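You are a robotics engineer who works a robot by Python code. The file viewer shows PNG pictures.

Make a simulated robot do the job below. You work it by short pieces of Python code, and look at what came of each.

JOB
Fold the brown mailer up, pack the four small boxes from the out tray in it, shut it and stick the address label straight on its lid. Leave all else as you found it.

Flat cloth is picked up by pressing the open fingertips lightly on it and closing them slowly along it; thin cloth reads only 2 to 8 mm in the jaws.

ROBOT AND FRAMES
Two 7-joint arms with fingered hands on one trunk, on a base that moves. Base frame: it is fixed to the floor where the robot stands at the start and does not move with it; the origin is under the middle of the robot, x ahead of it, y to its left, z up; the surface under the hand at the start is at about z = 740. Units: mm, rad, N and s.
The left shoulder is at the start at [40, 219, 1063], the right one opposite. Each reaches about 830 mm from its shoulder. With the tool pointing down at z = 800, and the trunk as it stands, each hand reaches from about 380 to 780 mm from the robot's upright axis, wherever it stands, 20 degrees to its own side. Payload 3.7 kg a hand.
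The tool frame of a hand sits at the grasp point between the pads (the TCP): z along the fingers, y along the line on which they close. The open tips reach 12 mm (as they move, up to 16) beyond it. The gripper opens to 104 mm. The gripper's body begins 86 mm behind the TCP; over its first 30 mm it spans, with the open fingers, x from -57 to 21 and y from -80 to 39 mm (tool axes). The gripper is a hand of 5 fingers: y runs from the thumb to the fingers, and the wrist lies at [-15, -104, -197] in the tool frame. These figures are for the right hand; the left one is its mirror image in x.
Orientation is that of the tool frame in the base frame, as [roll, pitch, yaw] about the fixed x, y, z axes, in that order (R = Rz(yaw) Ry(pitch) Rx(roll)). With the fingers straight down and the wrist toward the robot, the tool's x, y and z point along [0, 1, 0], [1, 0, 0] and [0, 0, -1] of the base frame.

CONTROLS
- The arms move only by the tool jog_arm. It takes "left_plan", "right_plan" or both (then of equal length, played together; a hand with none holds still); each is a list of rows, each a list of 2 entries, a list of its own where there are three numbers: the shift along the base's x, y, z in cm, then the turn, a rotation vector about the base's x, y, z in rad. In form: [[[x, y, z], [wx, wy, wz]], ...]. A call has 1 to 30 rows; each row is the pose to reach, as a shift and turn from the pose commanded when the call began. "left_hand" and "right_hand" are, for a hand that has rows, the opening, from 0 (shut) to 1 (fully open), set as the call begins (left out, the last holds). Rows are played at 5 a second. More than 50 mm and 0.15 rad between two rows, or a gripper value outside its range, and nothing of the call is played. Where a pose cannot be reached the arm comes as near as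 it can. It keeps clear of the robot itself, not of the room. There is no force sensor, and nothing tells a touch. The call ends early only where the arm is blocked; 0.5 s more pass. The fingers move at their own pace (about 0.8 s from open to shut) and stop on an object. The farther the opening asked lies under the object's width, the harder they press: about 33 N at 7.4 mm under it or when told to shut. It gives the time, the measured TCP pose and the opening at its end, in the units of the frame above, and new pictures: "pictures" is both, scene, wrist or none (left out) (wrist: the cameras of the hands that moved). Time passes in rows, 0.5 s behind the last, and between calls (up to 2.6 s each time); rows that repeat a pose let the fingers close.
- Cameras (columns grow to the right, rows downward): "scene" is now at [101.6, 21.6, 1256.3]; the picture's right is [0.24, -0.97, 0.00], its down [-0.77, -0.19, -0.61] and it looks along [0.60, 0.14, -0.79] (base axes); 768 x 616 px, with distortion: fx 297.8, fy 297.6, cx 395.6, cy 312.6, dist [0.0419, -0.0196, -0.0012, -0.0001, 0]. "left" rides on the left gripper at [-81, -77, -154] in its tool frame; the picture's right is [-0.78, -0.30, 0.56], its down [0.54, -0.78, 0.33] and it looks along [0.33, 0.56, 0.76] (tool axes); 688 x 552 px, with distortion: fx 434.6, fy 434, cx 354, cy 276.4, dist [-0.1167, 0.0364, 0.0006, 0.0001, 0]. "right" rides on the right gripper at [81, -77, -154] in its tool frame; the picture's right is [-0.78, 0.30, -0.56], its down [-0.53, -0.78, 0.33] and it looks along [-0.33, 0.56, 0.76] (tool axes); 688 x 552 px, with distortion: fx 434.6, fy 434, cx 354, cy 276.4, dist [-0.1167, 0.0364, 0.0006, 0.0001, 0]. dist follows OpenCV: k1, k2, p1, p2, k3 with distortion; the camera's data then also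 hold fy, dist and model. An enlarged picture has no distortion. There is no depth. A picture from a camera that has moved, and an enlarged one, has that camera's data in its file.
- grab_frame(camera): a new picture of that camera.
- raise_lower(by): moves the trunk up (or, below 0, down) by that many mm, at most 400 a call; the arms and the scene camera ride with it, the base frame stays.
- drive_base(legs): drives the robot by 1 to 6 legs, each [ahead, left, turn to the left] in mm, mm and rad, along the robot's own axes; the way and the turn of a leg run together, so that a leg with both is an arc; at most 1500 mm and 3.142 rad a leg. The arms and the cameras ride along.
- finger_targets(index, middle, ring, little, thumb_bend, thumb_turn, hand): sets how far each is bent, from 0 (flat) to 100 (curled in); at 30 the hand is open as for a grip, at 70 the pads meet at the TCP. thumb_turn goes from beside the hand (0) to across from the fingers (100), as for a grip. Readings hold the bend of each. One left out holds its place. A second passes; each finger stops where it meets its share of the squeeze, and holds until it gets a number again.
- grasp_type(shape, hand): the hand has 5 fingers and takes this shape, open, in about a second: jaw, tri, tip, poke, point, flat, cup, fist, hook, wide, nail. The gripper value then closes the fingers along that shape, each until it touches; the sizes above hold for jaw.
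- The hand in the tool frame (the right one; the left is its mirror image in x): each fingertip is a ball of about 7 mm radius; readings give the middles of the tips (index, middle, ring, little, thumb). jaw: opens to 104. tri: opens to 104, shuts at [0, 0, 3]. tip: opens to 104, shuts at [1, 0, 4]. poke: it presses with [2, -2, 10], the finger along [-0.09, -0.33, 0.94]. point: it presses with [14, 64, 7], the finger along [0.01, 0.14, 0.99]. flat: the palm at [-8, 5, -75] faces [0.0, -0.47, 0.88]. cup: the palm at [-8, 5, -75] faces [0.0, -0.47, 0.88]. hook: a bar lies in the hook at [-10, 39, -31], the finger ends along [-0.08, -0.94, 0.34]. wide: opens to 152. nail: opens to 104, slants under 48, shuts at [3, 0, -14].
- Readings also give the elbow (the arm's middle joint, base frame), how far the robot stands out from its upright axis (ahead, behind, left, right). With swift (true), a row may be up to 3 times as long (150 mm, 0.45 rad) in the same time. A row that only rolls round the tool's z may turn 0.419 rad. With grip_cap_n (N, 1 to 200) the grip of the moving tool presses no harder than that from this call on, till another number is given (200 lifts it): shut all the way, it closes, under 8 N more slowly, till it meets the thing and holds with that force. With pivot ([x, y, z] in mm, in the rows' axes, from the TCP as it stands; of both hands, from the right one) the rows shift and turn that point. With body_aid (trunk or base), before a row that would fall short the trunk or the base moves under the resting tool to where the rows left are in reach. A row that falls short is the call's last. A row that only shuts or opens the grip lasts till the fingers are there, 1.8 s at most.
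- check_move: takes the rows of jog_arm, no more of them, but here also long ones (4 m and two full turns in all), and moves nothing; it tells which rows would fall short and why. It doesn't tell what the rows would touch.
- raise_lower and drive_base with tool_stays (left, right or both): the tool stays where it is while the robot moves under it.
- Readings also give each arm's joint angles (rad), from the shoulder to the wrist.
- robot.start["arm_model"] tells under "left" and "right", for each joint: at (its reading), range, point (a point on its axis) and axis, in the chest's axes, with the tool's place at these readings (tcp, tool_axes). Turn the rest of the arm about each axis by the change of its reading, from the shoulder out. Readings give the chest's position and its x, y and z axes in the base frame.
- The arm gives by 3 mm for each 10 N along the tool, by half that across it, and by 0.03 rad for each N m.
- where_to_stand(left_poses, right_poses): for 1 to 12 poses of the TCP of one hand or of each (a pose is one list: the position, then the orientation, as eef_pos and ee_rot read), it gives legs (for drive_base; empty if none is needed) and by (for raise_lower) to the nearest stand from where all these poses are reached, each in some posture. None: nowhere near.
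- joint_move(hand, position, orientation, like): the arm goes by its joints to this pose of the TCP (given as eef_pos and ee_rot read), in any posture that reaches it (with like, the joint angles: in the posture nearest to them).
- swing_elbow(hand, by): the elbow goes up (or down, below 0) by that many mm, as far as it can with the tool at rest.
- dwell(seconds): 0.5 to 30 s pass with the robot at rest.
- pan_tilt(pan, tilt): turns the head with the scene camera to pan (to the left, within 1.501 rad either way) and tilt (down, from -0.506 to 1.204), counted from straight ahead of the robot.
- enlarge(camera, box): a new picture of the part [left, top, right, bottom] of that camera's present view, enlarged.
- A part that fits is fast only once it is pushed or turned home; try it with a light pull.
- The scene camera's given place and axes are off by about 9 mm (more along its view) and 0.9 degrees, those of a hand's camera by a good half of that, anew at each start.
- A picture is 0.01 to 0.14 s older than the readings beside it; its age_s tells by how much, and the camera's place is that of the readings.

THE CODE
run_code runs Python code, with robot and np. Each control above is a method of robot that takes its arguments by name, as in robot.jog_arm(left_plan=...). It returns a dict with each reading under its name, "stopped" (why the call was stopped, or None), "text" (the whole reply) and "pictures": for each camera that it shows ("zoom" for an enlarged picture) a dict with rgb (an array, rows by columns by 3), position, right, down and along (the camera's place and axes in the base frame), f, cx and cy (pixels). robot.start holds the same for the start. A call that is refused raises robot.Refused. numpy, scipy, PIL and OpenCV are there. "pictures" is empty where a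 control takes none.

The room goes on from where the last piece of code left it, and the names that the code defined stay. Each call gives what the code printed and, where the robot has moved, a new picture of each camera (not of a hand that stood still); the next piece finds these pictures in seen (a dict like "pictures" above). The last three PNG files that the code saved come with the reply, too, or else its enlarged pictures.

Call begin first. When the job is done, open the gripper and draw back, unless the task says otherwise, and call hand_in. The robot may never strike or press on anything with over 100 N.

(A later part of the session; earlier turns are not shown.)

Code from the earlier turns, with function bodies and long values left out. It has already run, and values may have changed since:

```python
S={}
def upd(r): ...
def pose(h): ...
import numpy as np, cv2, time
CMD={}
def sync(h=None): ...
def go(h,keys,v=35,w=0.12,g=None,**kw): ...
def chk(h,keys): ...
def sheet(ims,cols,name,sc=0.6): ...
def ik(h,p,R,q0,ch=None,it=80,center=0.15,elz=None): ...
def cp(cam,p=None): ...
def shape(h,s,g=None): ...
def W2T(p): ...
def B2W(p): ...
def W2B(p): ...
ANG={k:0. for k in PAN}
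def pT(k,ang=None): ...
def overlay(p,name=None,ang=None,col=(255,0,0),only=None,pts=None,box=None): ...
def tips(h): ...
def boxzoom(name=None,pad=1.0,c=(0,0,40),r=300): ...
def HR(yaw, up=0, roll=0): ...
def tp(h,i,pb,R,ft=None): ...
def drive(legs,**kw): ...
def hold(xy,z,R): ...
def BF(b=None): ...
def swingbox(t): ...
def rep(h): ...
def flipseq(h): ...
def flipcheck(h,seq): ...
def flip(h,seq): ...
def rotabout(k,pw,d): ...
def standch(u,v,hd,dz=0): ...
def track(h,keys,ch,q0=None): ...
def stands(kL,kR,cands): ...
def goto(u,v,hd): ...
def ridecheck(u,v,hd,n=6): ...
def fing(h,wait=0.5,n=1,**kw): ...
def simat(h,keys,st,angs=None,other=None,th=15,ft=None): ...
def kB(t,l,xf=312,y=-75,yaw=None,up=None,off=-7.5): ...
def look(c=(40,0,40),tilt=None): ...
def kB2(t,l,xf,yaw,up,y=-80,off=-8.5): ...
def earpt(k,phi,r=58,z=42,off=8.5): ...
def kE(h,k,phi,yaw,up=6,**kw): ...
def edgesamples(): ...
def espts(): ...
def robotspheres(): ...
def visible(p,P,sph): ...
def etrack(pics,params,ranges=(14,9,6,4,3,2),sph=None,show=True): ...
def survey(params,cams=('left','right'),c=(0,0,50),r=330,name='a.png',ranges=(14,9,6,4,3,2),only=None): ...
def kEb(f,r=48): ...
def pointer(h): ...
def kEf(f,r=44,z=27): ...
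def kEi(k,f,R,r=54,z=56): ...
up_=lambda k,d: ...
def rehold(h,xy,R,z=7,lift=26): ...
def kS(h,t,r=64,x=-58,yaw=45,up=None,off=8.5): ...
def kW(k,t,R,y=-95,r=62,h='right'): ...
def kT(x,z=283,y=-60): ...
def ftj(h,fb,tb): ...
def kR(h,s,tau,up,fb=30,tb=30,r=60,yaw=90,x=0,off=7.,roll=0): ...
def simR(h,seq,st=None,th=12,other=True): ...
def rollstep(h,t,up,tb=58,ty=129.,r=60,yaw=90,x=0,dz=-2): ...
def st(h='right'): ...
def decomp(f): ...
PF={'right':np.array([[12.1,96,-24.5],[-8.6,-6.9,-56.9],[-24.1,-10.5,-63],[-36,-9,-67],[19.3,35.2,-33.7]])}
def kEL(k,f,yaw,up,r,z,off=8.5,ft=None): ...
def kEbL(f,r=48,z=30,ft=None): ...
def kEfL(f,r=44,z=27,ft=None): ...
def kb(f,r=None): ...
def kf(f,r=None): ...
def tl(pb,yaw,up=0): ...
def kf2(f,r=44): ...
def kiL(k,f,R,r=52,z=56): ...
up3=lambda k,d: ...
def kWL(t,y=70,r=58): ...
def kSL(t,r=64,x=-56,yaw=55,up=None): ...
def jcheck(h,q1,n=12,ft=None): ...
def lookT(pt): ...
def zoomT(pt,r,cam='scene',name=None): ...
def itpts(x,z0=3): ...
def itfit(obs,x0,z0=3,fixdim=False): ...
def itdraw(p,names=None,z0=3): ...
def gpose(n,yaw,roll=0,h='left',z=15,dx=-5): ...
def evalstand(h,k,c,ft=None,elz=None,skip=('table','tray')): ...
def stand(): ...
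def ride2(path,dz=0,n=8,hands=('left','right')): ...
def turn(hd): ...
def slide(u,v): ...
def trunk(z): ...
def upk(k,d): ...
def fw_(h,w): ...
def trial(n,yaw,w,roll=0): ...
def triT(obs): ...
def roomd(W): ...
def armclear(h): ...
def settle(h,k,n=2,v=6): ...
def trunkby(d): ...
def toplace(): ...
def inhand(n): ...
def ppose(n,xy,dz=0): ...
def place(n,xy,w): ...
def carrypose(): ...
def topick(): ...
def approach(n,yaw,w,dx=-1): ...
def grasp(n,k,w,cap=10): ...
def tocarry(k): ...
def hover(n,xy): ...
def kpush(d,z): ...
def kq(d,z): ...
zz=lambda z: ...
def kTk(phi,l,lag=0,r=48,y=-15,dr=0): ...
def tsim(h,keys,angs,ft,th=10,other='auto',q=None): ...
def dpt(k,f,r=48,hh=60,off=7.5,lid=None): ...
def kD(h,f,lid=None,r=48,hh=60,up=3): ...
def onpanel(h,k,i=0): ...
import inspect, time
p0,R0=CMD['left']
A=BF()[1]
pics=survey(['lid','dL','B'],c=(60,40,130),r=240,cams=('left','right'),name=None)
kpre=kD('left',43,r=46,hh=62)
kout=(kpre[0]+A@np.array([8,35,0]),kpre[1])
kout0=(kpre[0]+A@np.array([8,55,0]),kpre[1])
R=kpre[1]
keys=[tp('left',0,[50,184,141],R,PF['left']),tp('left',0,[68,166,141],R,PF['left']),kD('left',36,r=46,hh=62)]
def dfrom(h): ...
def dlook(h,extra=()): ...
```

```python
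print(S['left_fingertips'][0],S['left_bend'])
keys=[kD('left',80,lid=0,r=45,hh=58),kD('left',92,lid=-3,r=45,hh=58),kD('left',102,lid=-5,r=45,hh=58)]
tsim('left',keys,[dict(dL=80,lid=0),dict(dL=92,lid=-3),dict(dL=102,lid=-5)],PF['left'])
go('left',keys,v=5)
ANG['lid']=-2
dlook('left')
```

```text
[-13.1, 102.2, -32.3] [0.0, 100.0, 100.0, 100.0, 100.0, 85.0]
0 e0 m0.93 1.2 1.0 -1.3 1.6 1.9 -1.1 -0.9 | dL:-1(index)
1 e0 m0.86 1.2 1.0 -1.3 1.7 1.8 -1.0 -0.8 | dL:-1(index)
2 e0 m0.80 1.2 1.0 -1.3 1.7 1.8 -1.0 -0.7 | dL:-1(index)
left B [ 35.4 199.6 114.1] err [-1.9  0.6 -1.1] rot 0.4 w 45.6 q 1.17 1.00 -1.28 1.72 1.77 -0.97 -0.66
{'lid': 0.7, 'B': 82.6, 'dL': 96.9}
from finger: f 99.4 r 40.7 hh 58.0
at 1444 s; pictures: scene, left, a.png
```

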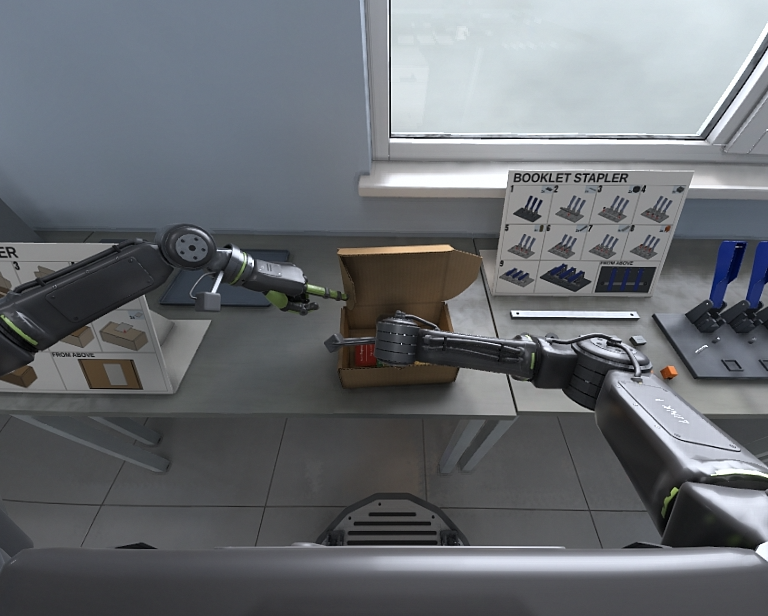

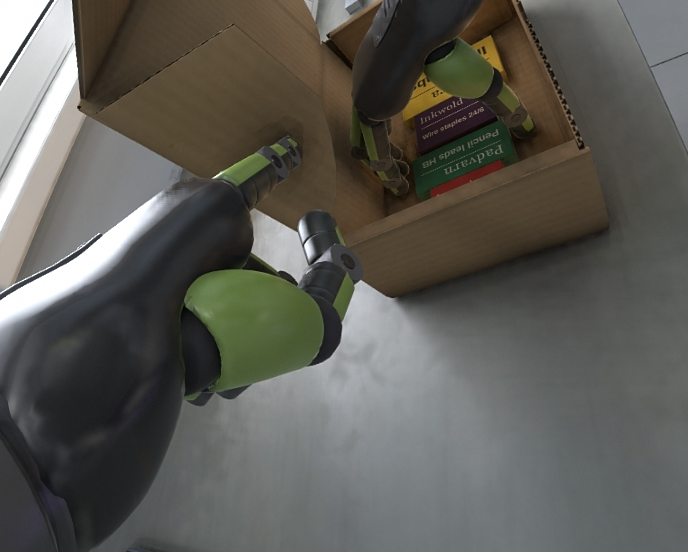

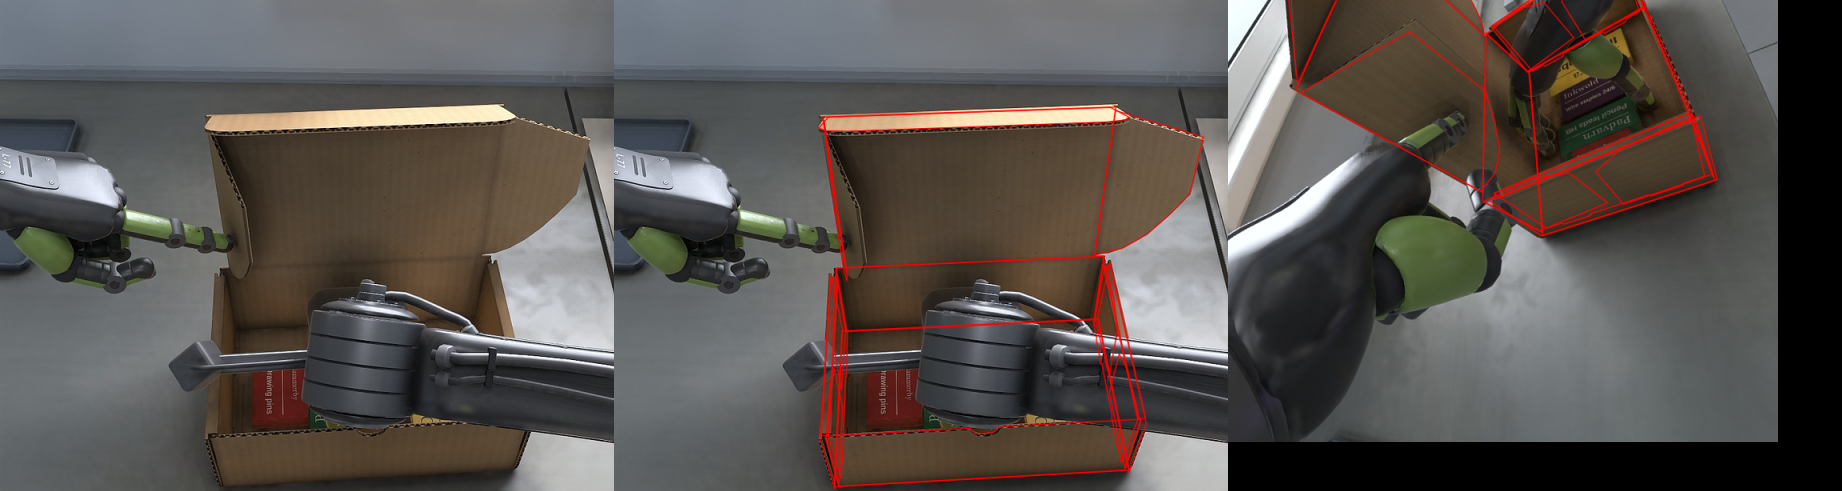

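```python
keys=[kD('left',112,lid=-6,r=45,hh=58),kD('left',122,lid=-7,r=45,hh=58)]
tsim('left',keys,[dict(dL=112,lid=-6),dict(dL=122,lid=-7)],PF['left'])
go('left',keys,v=5)
ANG['lid']=-4; robot.dwell(seconds=0.5)
ANG['dL']=124
pics=survey(['lid','B','dL'],c=(60,40,130),r=240,name=None); print(dfrom('left'))
sheet([overlay(pics[0]),overlay(pics[1])],2,'a.png',sc=1)
```

```text
0 e0 m0.75 1.2 1.0 -1.3 1.8 1.7 -0.9 -0.5 | dL:-1(index)
1 e0 m0.71 1.2 1.0 -1.3 1.8 1.6 -0.9 -0.4 | dL:-1(index)
left B [ 30.7 180.6 116.1] err [-1.7 -0.4  0.5] rot 0.5 w 40.5 q 1.21 1.01 -1.34 1.83 1.62 -0.88 -0.40
{'lid': -10.1, 'B': 82.3, 'dL': 129.6}
(np.float64(111.22420318636821), np.float64(54.02482931669774), np.float64(44.483410951427885))
at 1447 s; pictures: scene, left, a.png
```

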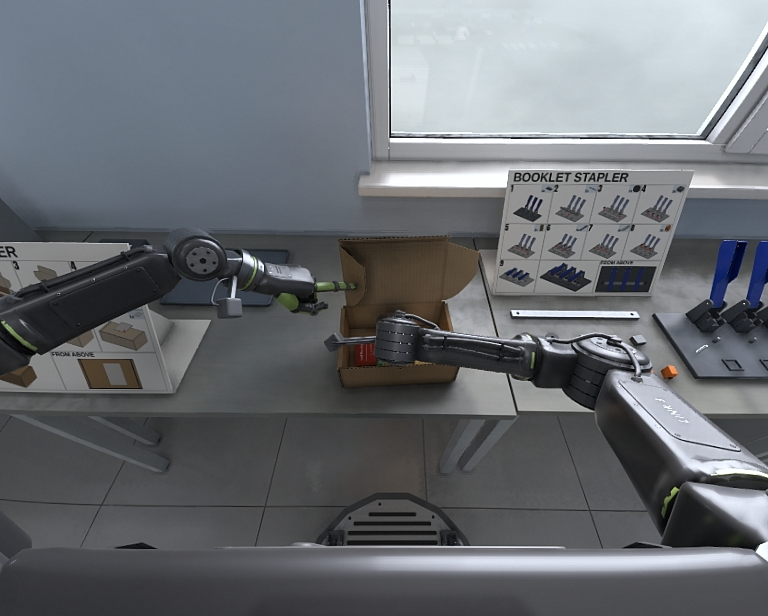

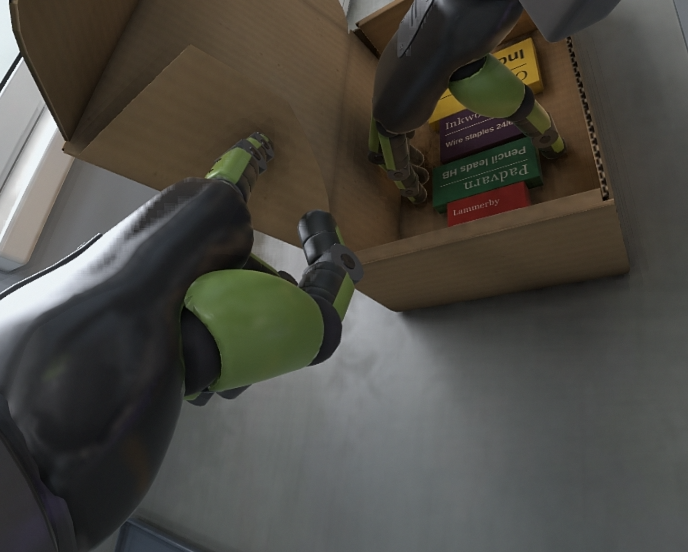

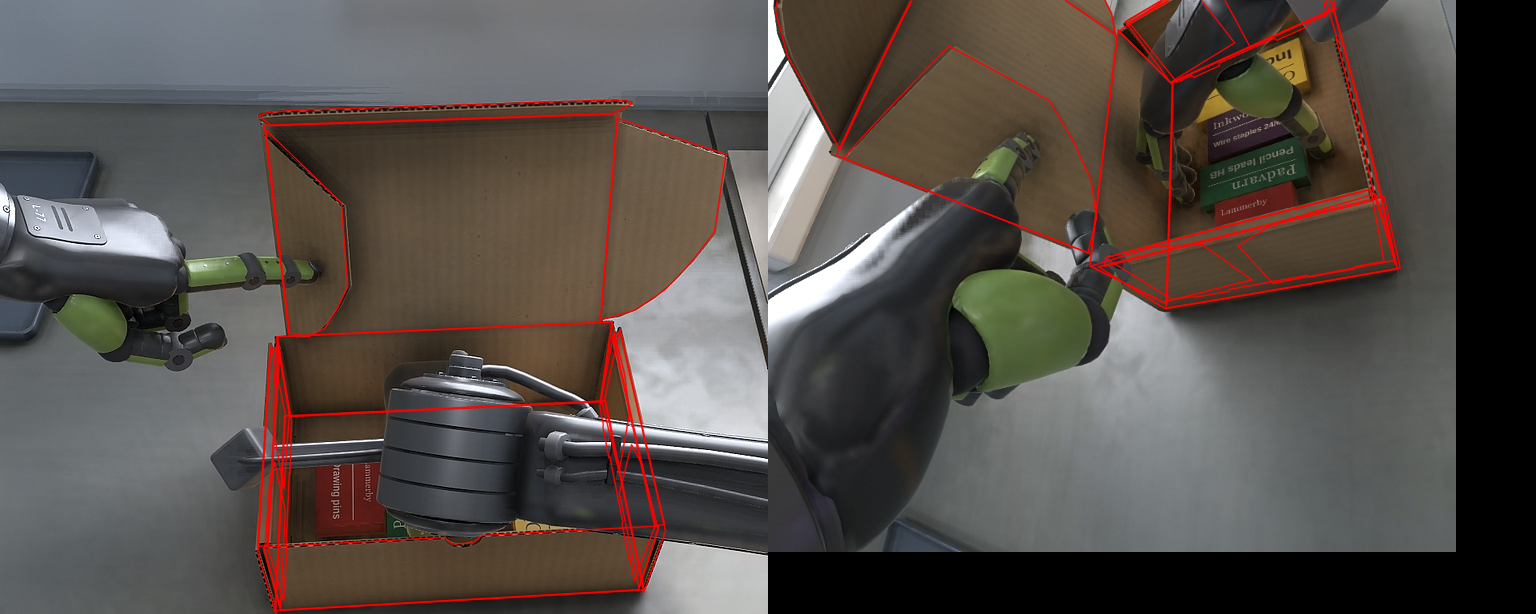

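```python
ANG.update(B=82.6)
keys=[kD('left',110,lid=-4,r=45,hh=58),kD('left',95,lid=-1,r=45,hh=58),kD('left',80,lid=0,r=45,hh=58),kD('left',62,lid=0,r=45,hh=58)]
go('left',keys,v=7)
ANG.update(lid=0,dL=95); upd(robot.dwell(seconds=1))
pics=survey(['lid','B','dL'],c=(60,40,130),r=240,name=None); print(dfrom('left'))
sheet([overlay(pics[0]),overlay(pics[1])],2,'a.png',sc=1)
```

```text
left B [ 64.6 229.3 111.7] err [-1.1 -0.3  0.7] rot 0.4 w 48.5 q 1.20 0.91 -1.24 1.43 1.96 -1.19 -1.10
{'lid': -1.3, 'B': 82.7, 'dL': 92.2}
(np.float64(63.33423987789438), np.float64(47.33289793260165), np.float64(59.02252575121875))
at 1452 s; pictures: scene, left, a.png
```

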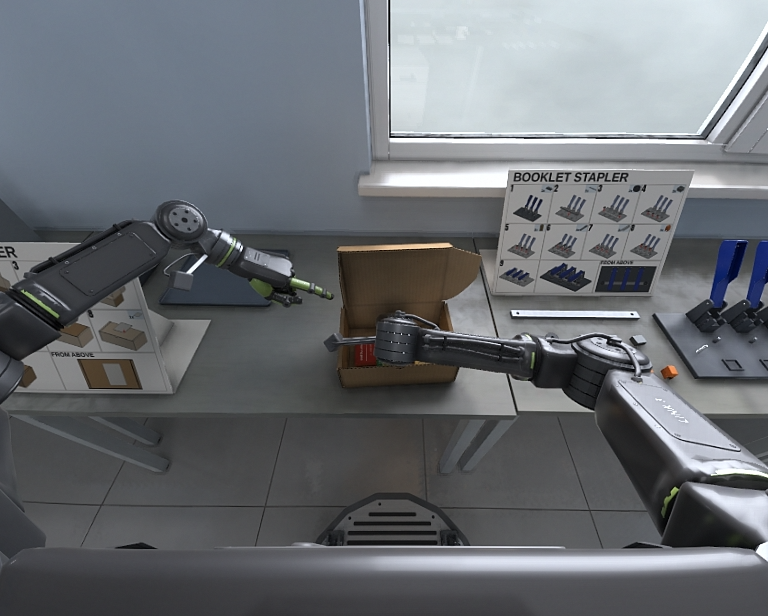

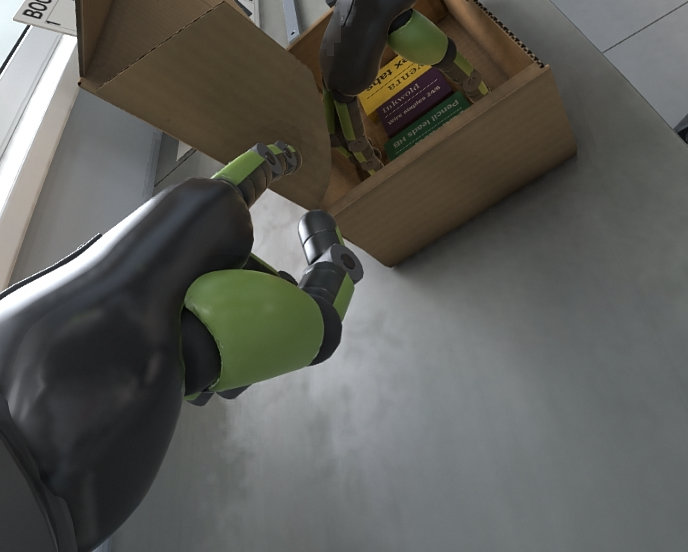

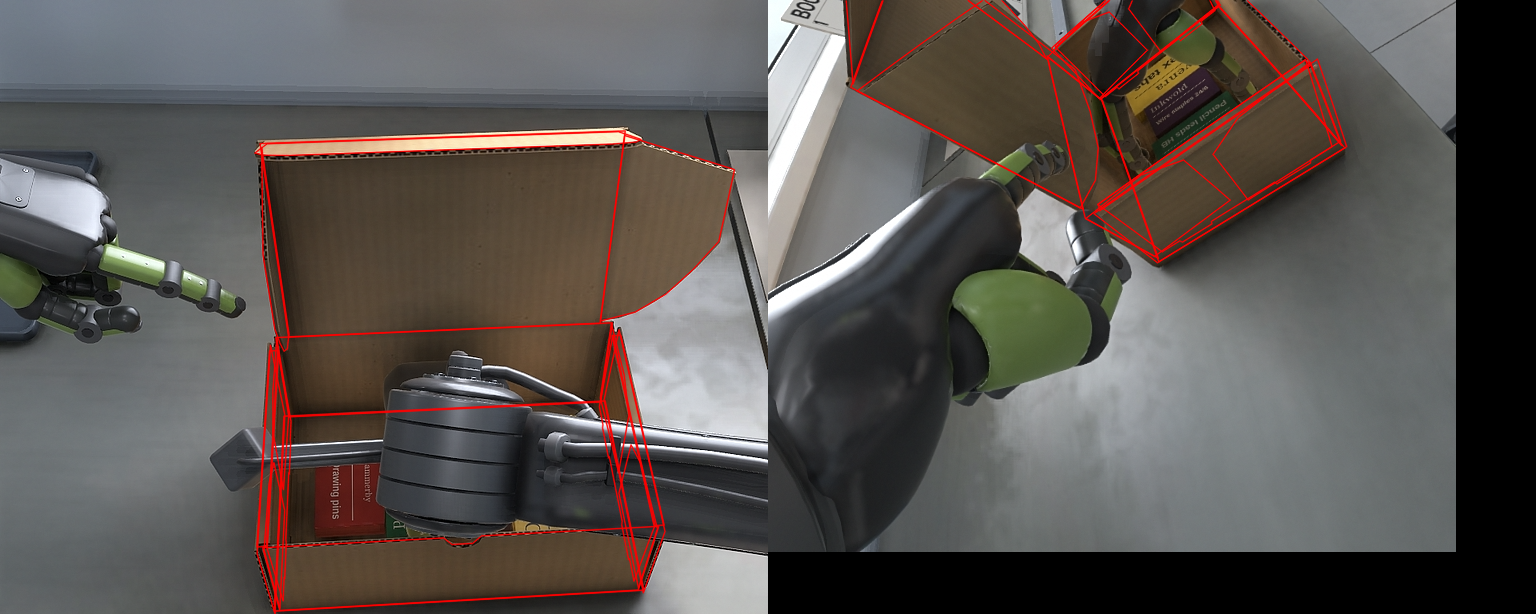

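```python
pR=W2B(CMD['right'][0]); print(pR)
kLout=[(CMD['left'][0]+A@np.array([-40,30,10]),CMD['left'][1]),(B2W([-60,270,150]),HR(-50,0))]
print('L'); tsim('left',kLout,None,PF['left'])
kRout=[hold((1,20),104,HR(0,0)),hold((-50,10),112,HR(0,0)),hold((-80,-60),140,HR(10,0)),hold((-70,-220),150,HR(45,0))]
print('R'); q=tsim('right',kRout,None,None,other=kLout[-1])
```

```text
[ 4.6 22.2  7.5]
L
0 e0 m0.82 1.2 1.1 -1.2 1.6 2.0 -1.2 -1.1 | 
1 e0 m0.28 1.2 1.5 -1.3 2.2 1.5 -0.9 -0.1 | 
R
0 e0 m0.34 1.1 0.3 -1.3 1.9 0.5 -1.7 1.4 | 
1 e0 m0.21 1.1 0.3 -1.4 2.1 0.5 -1.8 1.4 | 
2 e0 m0.14 1.1 0.7 -1.3 2.4 0.7 -1.7 1.3 | 
3 e0 m0.34 1.1 1.3 -1.2 2.2 1.5 -0.9 -0.0 |
at 1452 s; pictures: none, as the robot has not moved
```

```python
kLout=[kLout[0],(B2W([-30,260,160]),HR(-45,0))]
go('left',kLout,v=30)
go('right',[(B2W([pR[0],pR[1],104]),CMD['right'][1])],v=15)
kRout=[hold((-40,10),112,HR(0,0)),hold((-50,-60),140,HR(10,0)),hold((-40,-240),160,HR(45,0))]
tsim('right',kRout,None,None)
go('right',kRout,v=30)
shape('left','jaw',90/104); pointer('right')
pics=survey(['lid','B','dL','dR','F','u','v','yaw'],c=(40,0,100),r=280)
```

```text
left B [-30.6 260.1 160.1] err [-0.6  0.1  0.1] rot 0.3 w 46.5 q 1.20 1.36 -1.26 2.18 1.42 -0.93 0.11
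right B [  3.6  23.7 106.3] err [-1.1  1.5  2.3] rot 0.2 w 92.4 q 1.11 0.30 -1.34 1.92 0.53 -1.69 1.36
0 e0 m0.23 1.1 0.3 -1.3 2.1 0.5 -1.8 1.4 | 
1 e0 m0.24 1.1 0.6 -1.3 2.3 0.7 -1.6 1.2 | 
2 e0 m0.47 1.1 1.3 -1.1 2.0 1.5 -1.0 -0.1 | 
right B [ -40.7 -240.6  160.8] err [-0.7 -0.6  0.8] rot 0.4 w 92.4 q 1.09 1.29 -1.10 2.05 1.54 -0.99 -0.14
[0.0, 100.0, 100.0, 90.0, 100.0, 85.0] [11.6, 96.0, -24.4]
{'lid': 2.9, 'B': 79.6, 'dL': 92.4, 'dR': 8.5, 'F': 91.9, 'u': 136.8, 'v': 238.8, 'yaw': 4.4}
at 1469 s; pictures: scene, right, left, a.png
```

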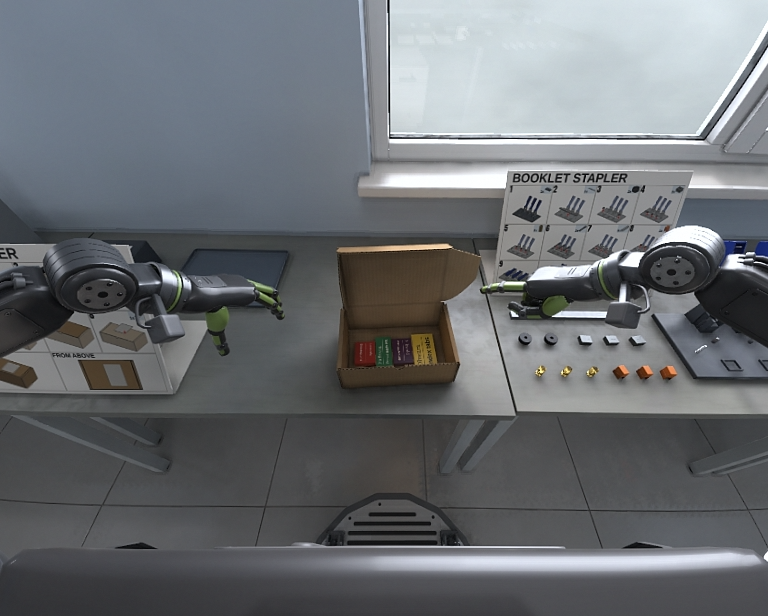

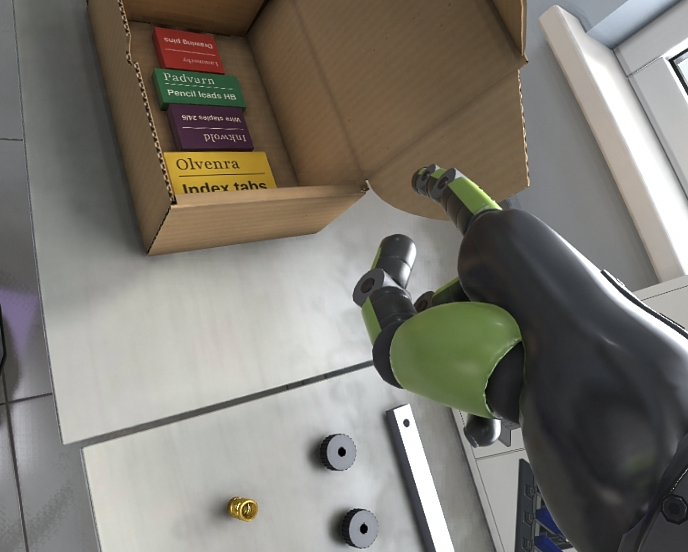

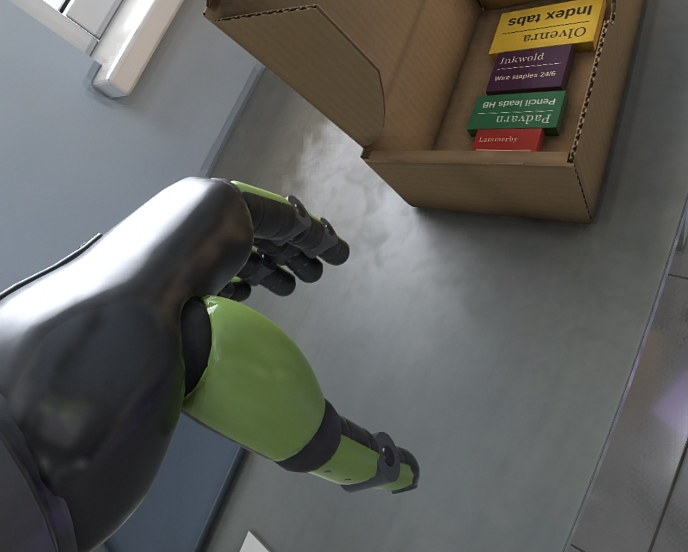

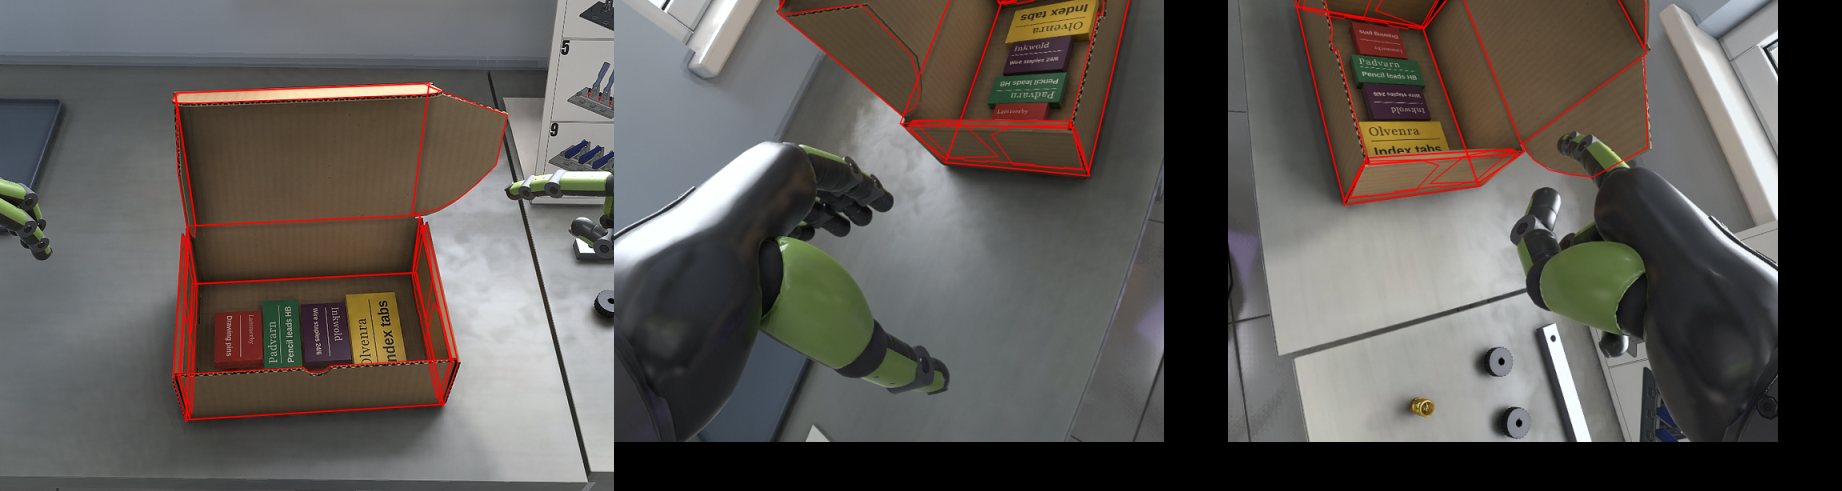

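```python
ANG.update(B=82.6,lid=0,dR=3)
kLin=[hold((-55,100),150,HR(-15,0)),hold((-45,0),120,HR(0,0)),hold((1,-8),104,HR(0,0)),hold((1,-8),30,HR(0,0)),hold((1,-8),7,HR(0,0))]
print('L'); tsim('left',kLin,None,None,th=20)
kp=kD('right',3,r=50,hh=62); R=kp[1]
kRin=[tp('right',0,[40,-205,150],HR(75,2),PF['right']),tp('right',0,[112,-200,141],R,PF['right']),kD('right',-8,r=52,hh=62),kp]+[kD('right',f,lid=l,r=r,hh=60) for f,l,r in ((20,6,50),(40,8,48),(60,5,46),(90,-2,45),(120,-7,45))]
print('R'); tsim('right',kRin,[{},{},{},{}]+[dict(dR=f,lid=l) for f,l in ((20,6),(40,8),(60,5),(90,-2),(120,-7))],PF['right'],other=kLin[-1],th=20)
print(chk('right',kRin)[:200]); print(chk('left',kLin)[:200])
```

```text
L
0 e0 m0.17 1.2 0.7 -1.3 2.3 0.7 -1.6 1.3 | dL:12(middle)
1 e0 m0.16 1.2 0.3 -1.4 2.1 0.6 -1.8 1.6 | 
2 e0 m0.30 1.2 0.3 -1.4 1.9 0.6 -1.7 1.5 | lid:20(middle)
3 e0 m0.44 1.1 0.3 -1.5 1.8 0.4 -1.6 1.6 | F:8(thumb) B:10(middle) base:16(index) lid:17(middle) table:18(index)
4 e0 m0.49 1.1 0.3 -1.6 1.7 0.4 -1.5 1.6 | base:-7(index) table:-5(index) B:7(middle) F:9(thumb)
R
0 e0 m0.70 1.1 1.0 -1.1 1.4 1.9 -1.3 -1.2 | 
1 e20 m0.02 1.4 0.3 -1.2 0.1 1.8 -1.7 -2.0 | 
2 e5 m0.02 1.4 0.3 -1.2 0.1 1.8 -1.7 -1.9 | dR:9(index)
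3 e388 m0.02 1.6 -0.1 -1.2 0.1 1.8 -1.8 -2.3 | dR:-1(index)
4 e868 m0.02 1.7 -0.4 -1.3 0.1 1.7 -2.0 -2.9 | dR:-1(index)
5 e900 m0.02 1.8 -0.4 -1.4 0.1 1.6 -2.0 -3.0 | dR:-1(index)
6 e875 m0.02 1.8 -0.4 -1.4 0.1 1.6 -2.0 -3.0 | dR:-1(index)
7 e867 m0.02 1.7 -0.4 -1.5 0.1 1.6 -2.0 -3.0 | dR:-1(index)
8 e908 m0.02 1.7 -0.4 -1.4 0.1 1.6 -2.0 -3.0 | dR:-1(index)
right hand would fall short: row 2 (row 2: joint 4 at its end (1 is at the shoulder); short by 14.0 mm and 0.035 rad; another posture of the arm reaches the last pose; with body_aid the robot looks fo
every row is in reach
left fingertips at the last pose, as now bent (base frame): [[527.0, -141.0, 743.0], [524.0, -124.0, 744.0], [519.0, -109.0, 747.0], [514.0, -94.0, 764.0], [424.0, -162.0, 744.0]
at 1469 s; pictures: scene
```

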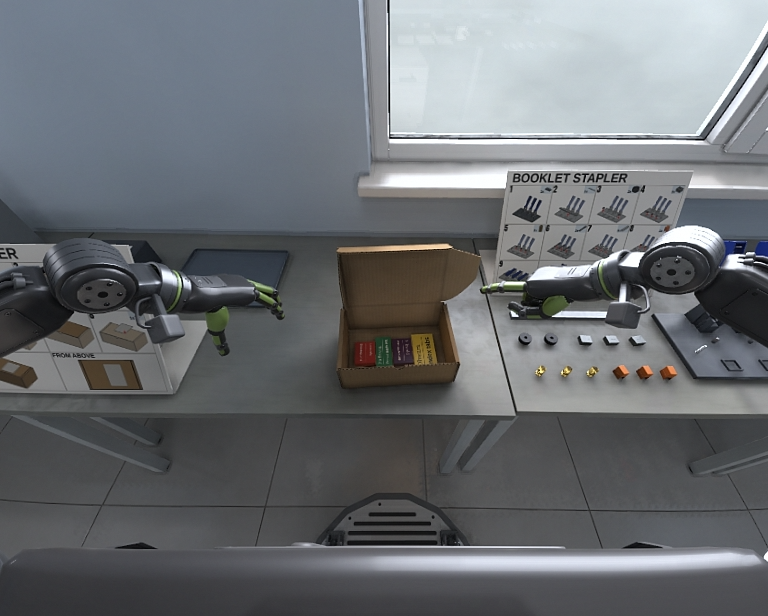

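```python
def kD(h,f,lid=None,r=48,hh=60,up=3):
    sg=1 if h=='left' else -1
    return tp(h,0,dpt('dL' if sg>0 else 'dR',f,r,hh,lid=lid),HR(-sg*np.interp(f,[0,60,135],[88,84,62]),up),PF[h])
kp=kD('right',3,r=50,hh=62); R=kp[1]
kRin=[tp('right',0,[40,-205,150],HR(75,2),PF['right']),tp('right',0,[106,-198,141],R,PF['right']),kD('right',-5,r=52,hh=62),kp]+[kD('right',f,lid=l,r=r,hh=60) for f,l,r in ((20,6,50),(40,8,48),(60,5,46),(90,-2,45),(120,-7,45))]
print(stand())
o=stands(kLin,kRin,[(u,v,hd,dz) for u in (-317,-295) for v in (243,210) for hd in (0,8,15) for dz in (0,-50)])
```

```text
[-316.9  242.8    0.5]
0.36 0.36 0.44 (-317, 243, 15, 0)
0.36 0.36 0.39 (-317, 243, 15, -50)
0.33 0.33 0.49 (-317, 210, 15, 0)
0.33 0.33 0.43 (-317, 210, 15, -50)
0.28 0.28 0.51 (-295, 243, 15, 0)
at 1469 s; pictures: none, as the robot has not moved
```

```python
print(armclear('left'),'|',armclear('right'))
ch=standch(-317,243,12)
for h in ('left','right'):
    q,e,m,pts=ik(h,*CMD[h],S[h+'_joint angles'],ch); print(h,e,m,q.round(2),W2T(pts[3]).round())
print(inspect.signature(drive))
r=upd(robot.drive_base(legs=[[0,0,float(np.radians(12-stand()[2]))]],tool_stays='both')); sync(); print(r['stopped'],stand(),W2B(pose('left')[0]),W2B(pose('right')[0]))
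lookT([150,238,60])
ANG.update(B=82.6,lid=0,dR=3)
pics=survey(['lid','B','dL','dR','u','v','yaw'],c=(40,0,100),r=280)
```

```text
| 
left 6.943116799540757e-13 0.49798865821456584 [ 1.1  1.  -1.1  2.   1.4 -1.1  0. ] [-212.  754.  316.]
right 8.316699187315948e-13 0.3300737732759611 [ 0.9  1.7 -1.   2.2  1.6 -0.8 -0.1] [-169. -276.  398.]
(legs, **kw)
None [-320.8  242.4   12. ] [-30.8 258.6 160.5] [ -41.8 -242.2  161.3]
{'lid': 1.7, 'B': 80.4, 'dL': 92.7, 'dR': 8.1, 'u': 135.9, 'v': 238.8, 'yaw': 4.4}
at 1472 s; pictures: scene, a.png
```

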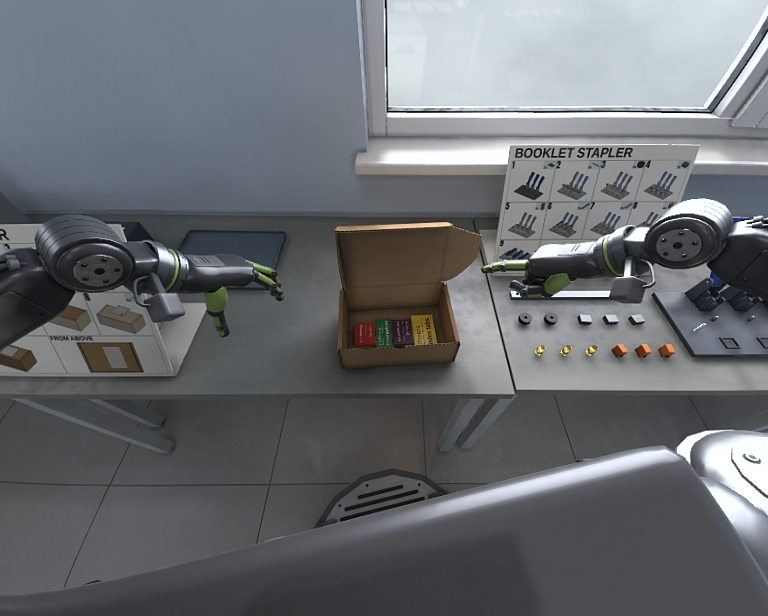

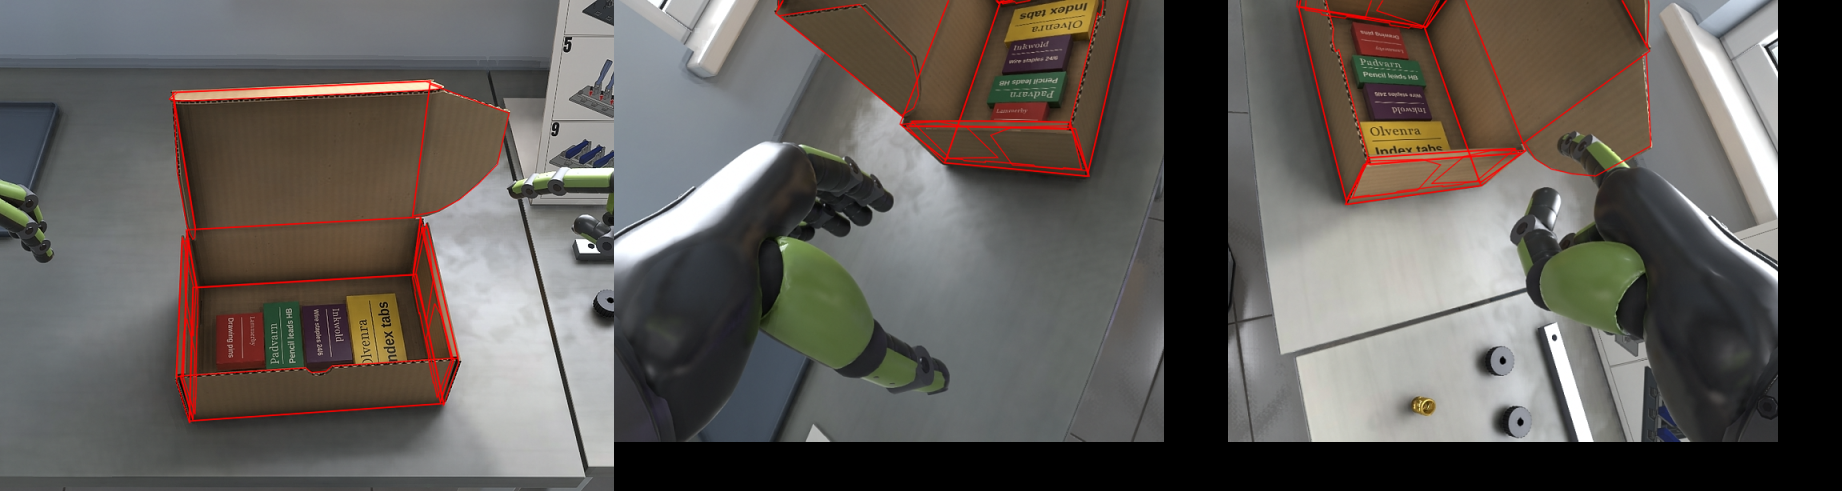

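```python
ANG.update(B=81.5,lid=1,dR=5)
kLin=[hold((-65,110),150,HR(-15,0)),hold((-50,0),122,HR(0,0)),hold((1,-8),104,HR(0,0)),hold((1,-8),45,HR(0,0))]
tsim('left',kLin,None,None,th=20)
go('left',kLin[:3],v=28); settle('left',kLin[3],v=12)
print(W2B(tips('left')).round())
pics=survey(['lid','B','u','v','yaw'],c=(40,0,100),r=280)
```

```text
0 e0 m0.27 1.3 0.5 -1.4 2.2 0.8 -1.5 1.2 | 
1 e0 m0.25 1.2 0.1 -1.5 1.9 0.6 -1.8 1.6 | 
2 e0 m0.40 1.2 0.1 -1.5 1.7 0.6 -1.6 1.5 | 
3 e0 m0.46 1.2 0.1 -1.6 1.7 0.5 -1.5 1.5 | F:8(thumb) B:13(middle) lid:17(middle)
left B [  1.9  -9.3 102.9] err [ 0.9 -1.3 -1.1] rot 0.2 w 89.4 q 1.22 0.05 -1.48 1.72 0.58 -1.62 1.44
[[ 53. -13.  42.]
 [ 54.   4.  43.]
 [ 54.  20.  46.]
 [ 53.  36.  63.]
 [-53.  -7.  43.]]
{'lid': -1.2, 'B': 82.8, 'u': 136.6, 'v': 238.8, 'yaw': 4.6}
at 1478 s; pictures: scene, left, a.png
```

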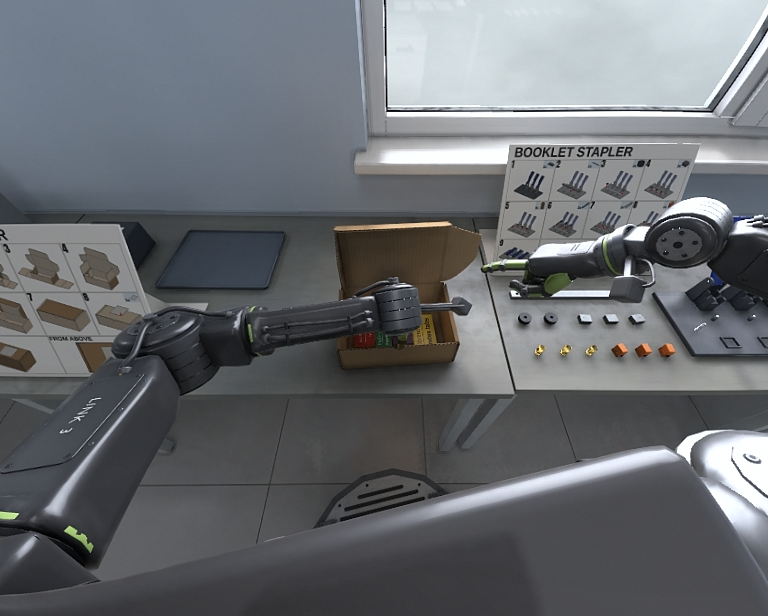

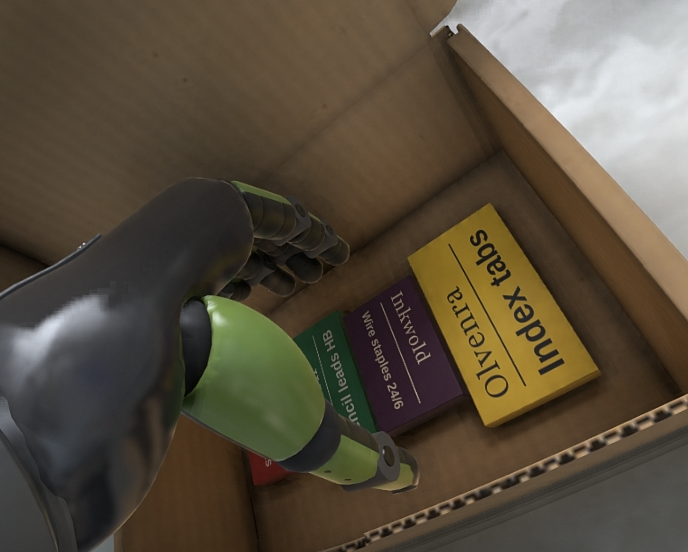

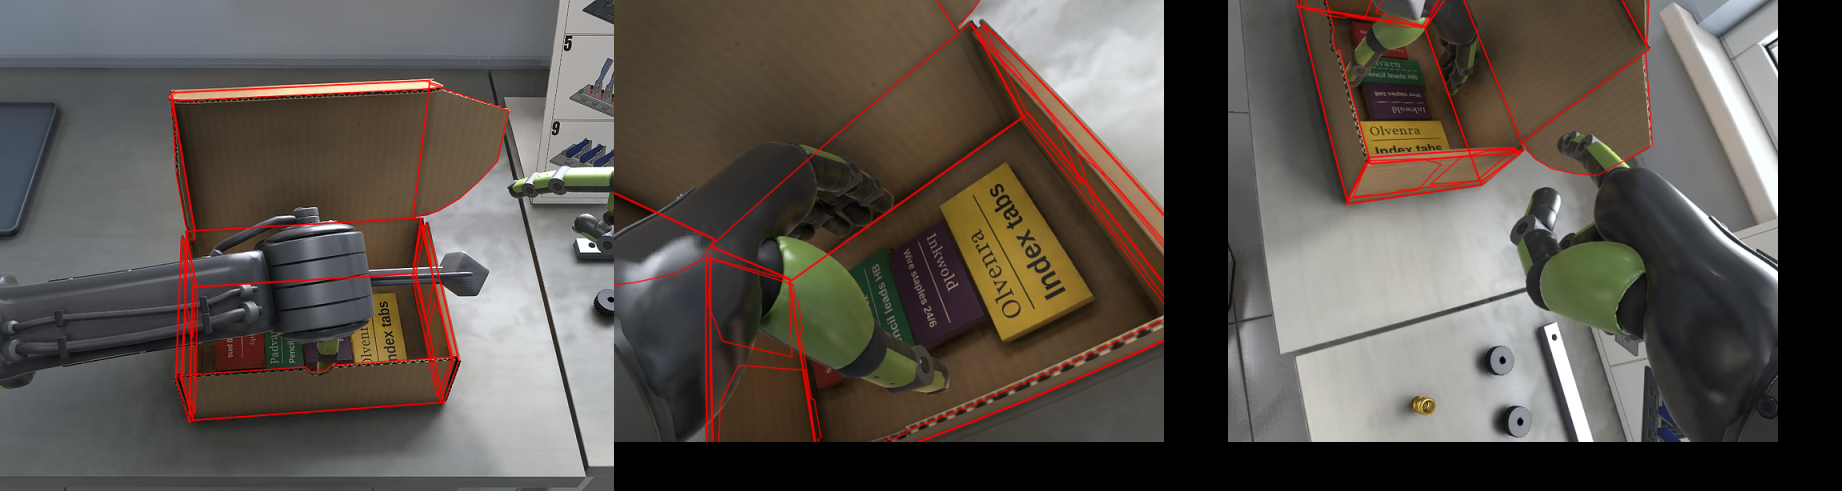

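```python
p0,R0=CMD['left']; dz=7.0-W2B(pose('left')[0])[2]
go('left',[(p0+[0,0,dz+12],R0)],v=10,quiet=True); go('left',[(p0+[0,0,dz],R0)],v=4)
ANG.update(dR=4,lid=-1)
kp=kD('right',3,r=52,hh=62); R=kp[1]
kRin=[tp('right',0,[40,-205,150],HR(75,2),PF['right']),tp('right',0,[106,-200,141],R,PF['right']),kD('right',-6,r=53,hh=62)]
tsim('right',kRin+[kp],None,PF['right'],th=20)
go('right',kRin,v=20)
pics=survey(['lid','B','dR'],c=(60,-40,130),r=240,name=None); print(dfrom('right'))
sheet([overlay(pics[0]),overlay(pics[2])],2,'a.png',sc=1)
```

```text
left B [ 1.1 -9.2 13.2] err [ 1.3 -2.   5.9] rot 0.9 w 88.9 q 1.09 0.05 -1.61 1.60 0.43 -1.45 1.50
0 e0 m0.77 1.0 1.4 -1.1 1.5 2.1 -1.2 -1.2 | 
1 e0 m0.49 1.2 1.0 -1.1 0.9 2.0 -1.5 -1.5 | dR:20(index)
2 e0 m0.57 1.2 0.9 -1.1 1.0 2.0 -1.4 -1.4 | dR:8(index)
3 e0 m0.58 1.2 1.0 -1.1 1.1 2.0 -1.4 -1.4 | dR:-0(index)
right B [ 117.3 -252.2  108.1] err [ 0.2  0.6 -0.2] rot 0.3 w 46.2 q 1.18 0.94 -1.12 1.01 2.00 -1.44 -1.43
{'lid': -2.8, 'B': 84.1, 'dR': 3.6}
(np.float64(-7.934136161731397), np.float64(53.7164078124245), np.float64(62.36601978876055))
at 1484 s; pictures: scene, right, left, a.png
```

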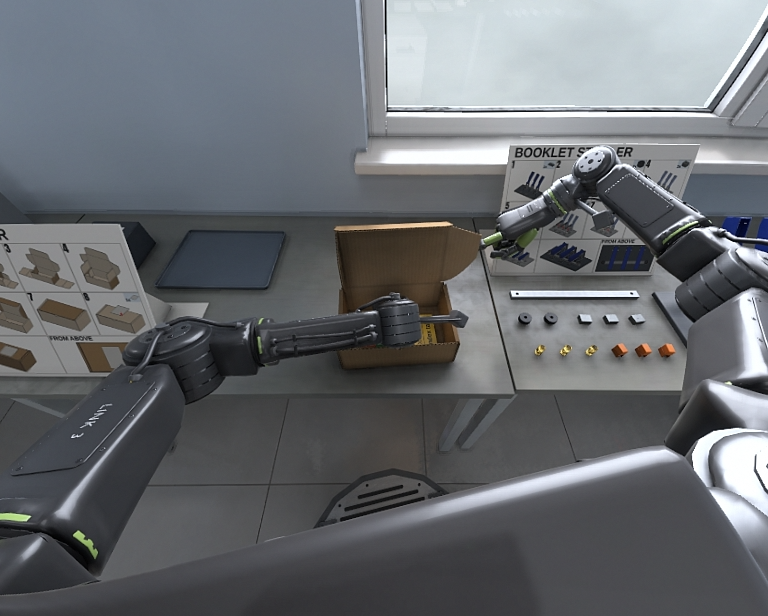

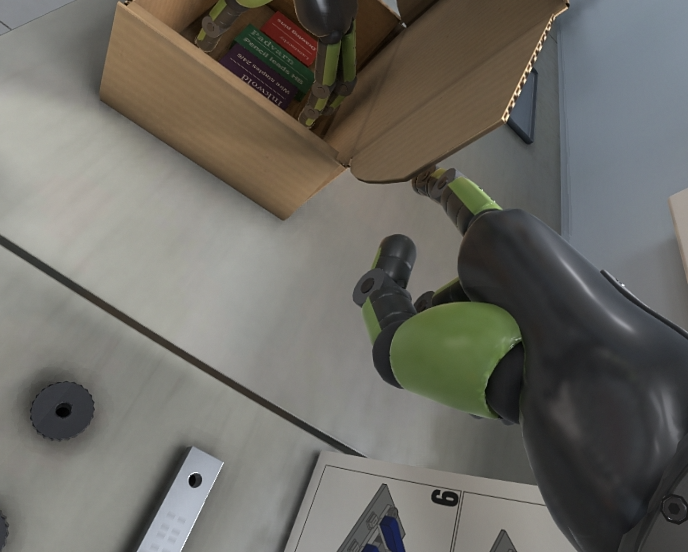

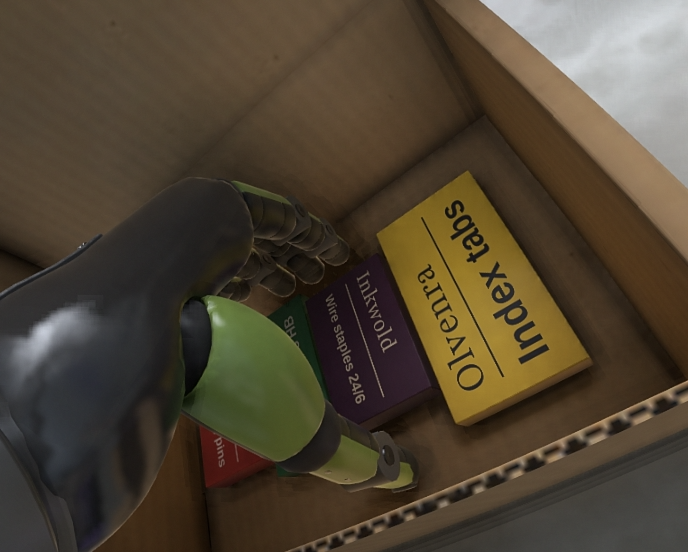

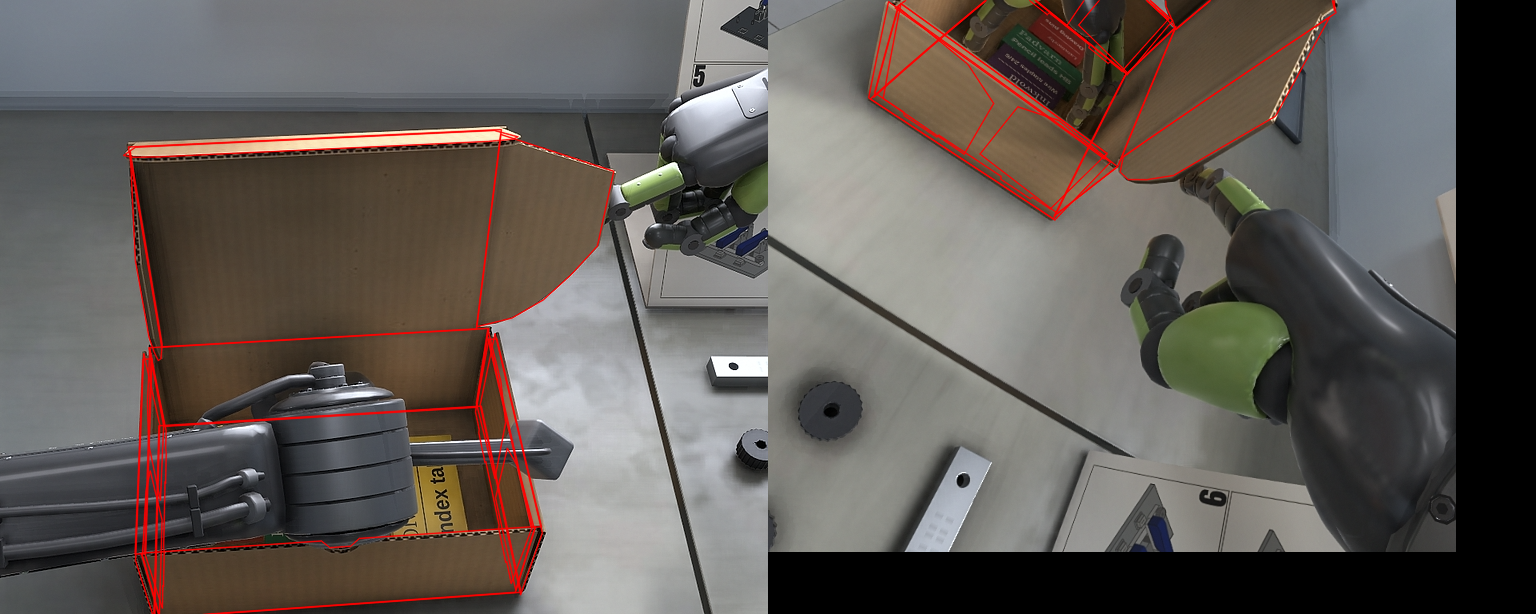

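```python
def kP(h,x,y,yaw,z=140): return tp(h,0,[x,y,z],HR(yaw,3),PF[h])
keys=[kP('right',98,-158,88),kP('right',70,-156,88),kP('right',56,-150,87),kP('right',47,-141,86)]
tsim('right',keys,None,PF['right'],th=0)
go('right',keys,v=5)
ANG.update(B=89,lid=5,dR=48); upd(robot.dwell(seconds=0.5))
pics=survey(['lid','B','dR'],c=(60,-40,130),r=240,name=None); print(dfrom('right'))
sheet([overlay(pics[0]),overlay(pics[2])],2,'a.png',sc=1)
```

```text
0 e0 m0.59 1.2 1.0 -1.1 1.1 2.0 -1.4 -1.4 | dR:-2(index)
1 e0 m0.64 1.1 1.1 -1.1 1.3 2.0 -1.4 -1.3 | 
2 e0 m0.70 1.1 1.1 -1.1 1.4 2.0 -1.3 -1.3 | 
3 e0 m0.75 1.1 1.2 -1.1 1.5 2.0 -1.3 -1.2 | 
right B [  54.1 -235.3  109.7] err [ 1.6  0.9 -0.8] rot 0.6 w 50.7 q 1.05 1.16 -1.09 1.45 2.03 -1.26 -1.23
{'lid': 14.2, 'B': 84.8, 'dR': 52.2}
(np.float64(52.48948572028011), np.float64(41.74834066095058), np.float64(71.43086741633272))
at 1488 s; pictures: scene, right, a.png
```

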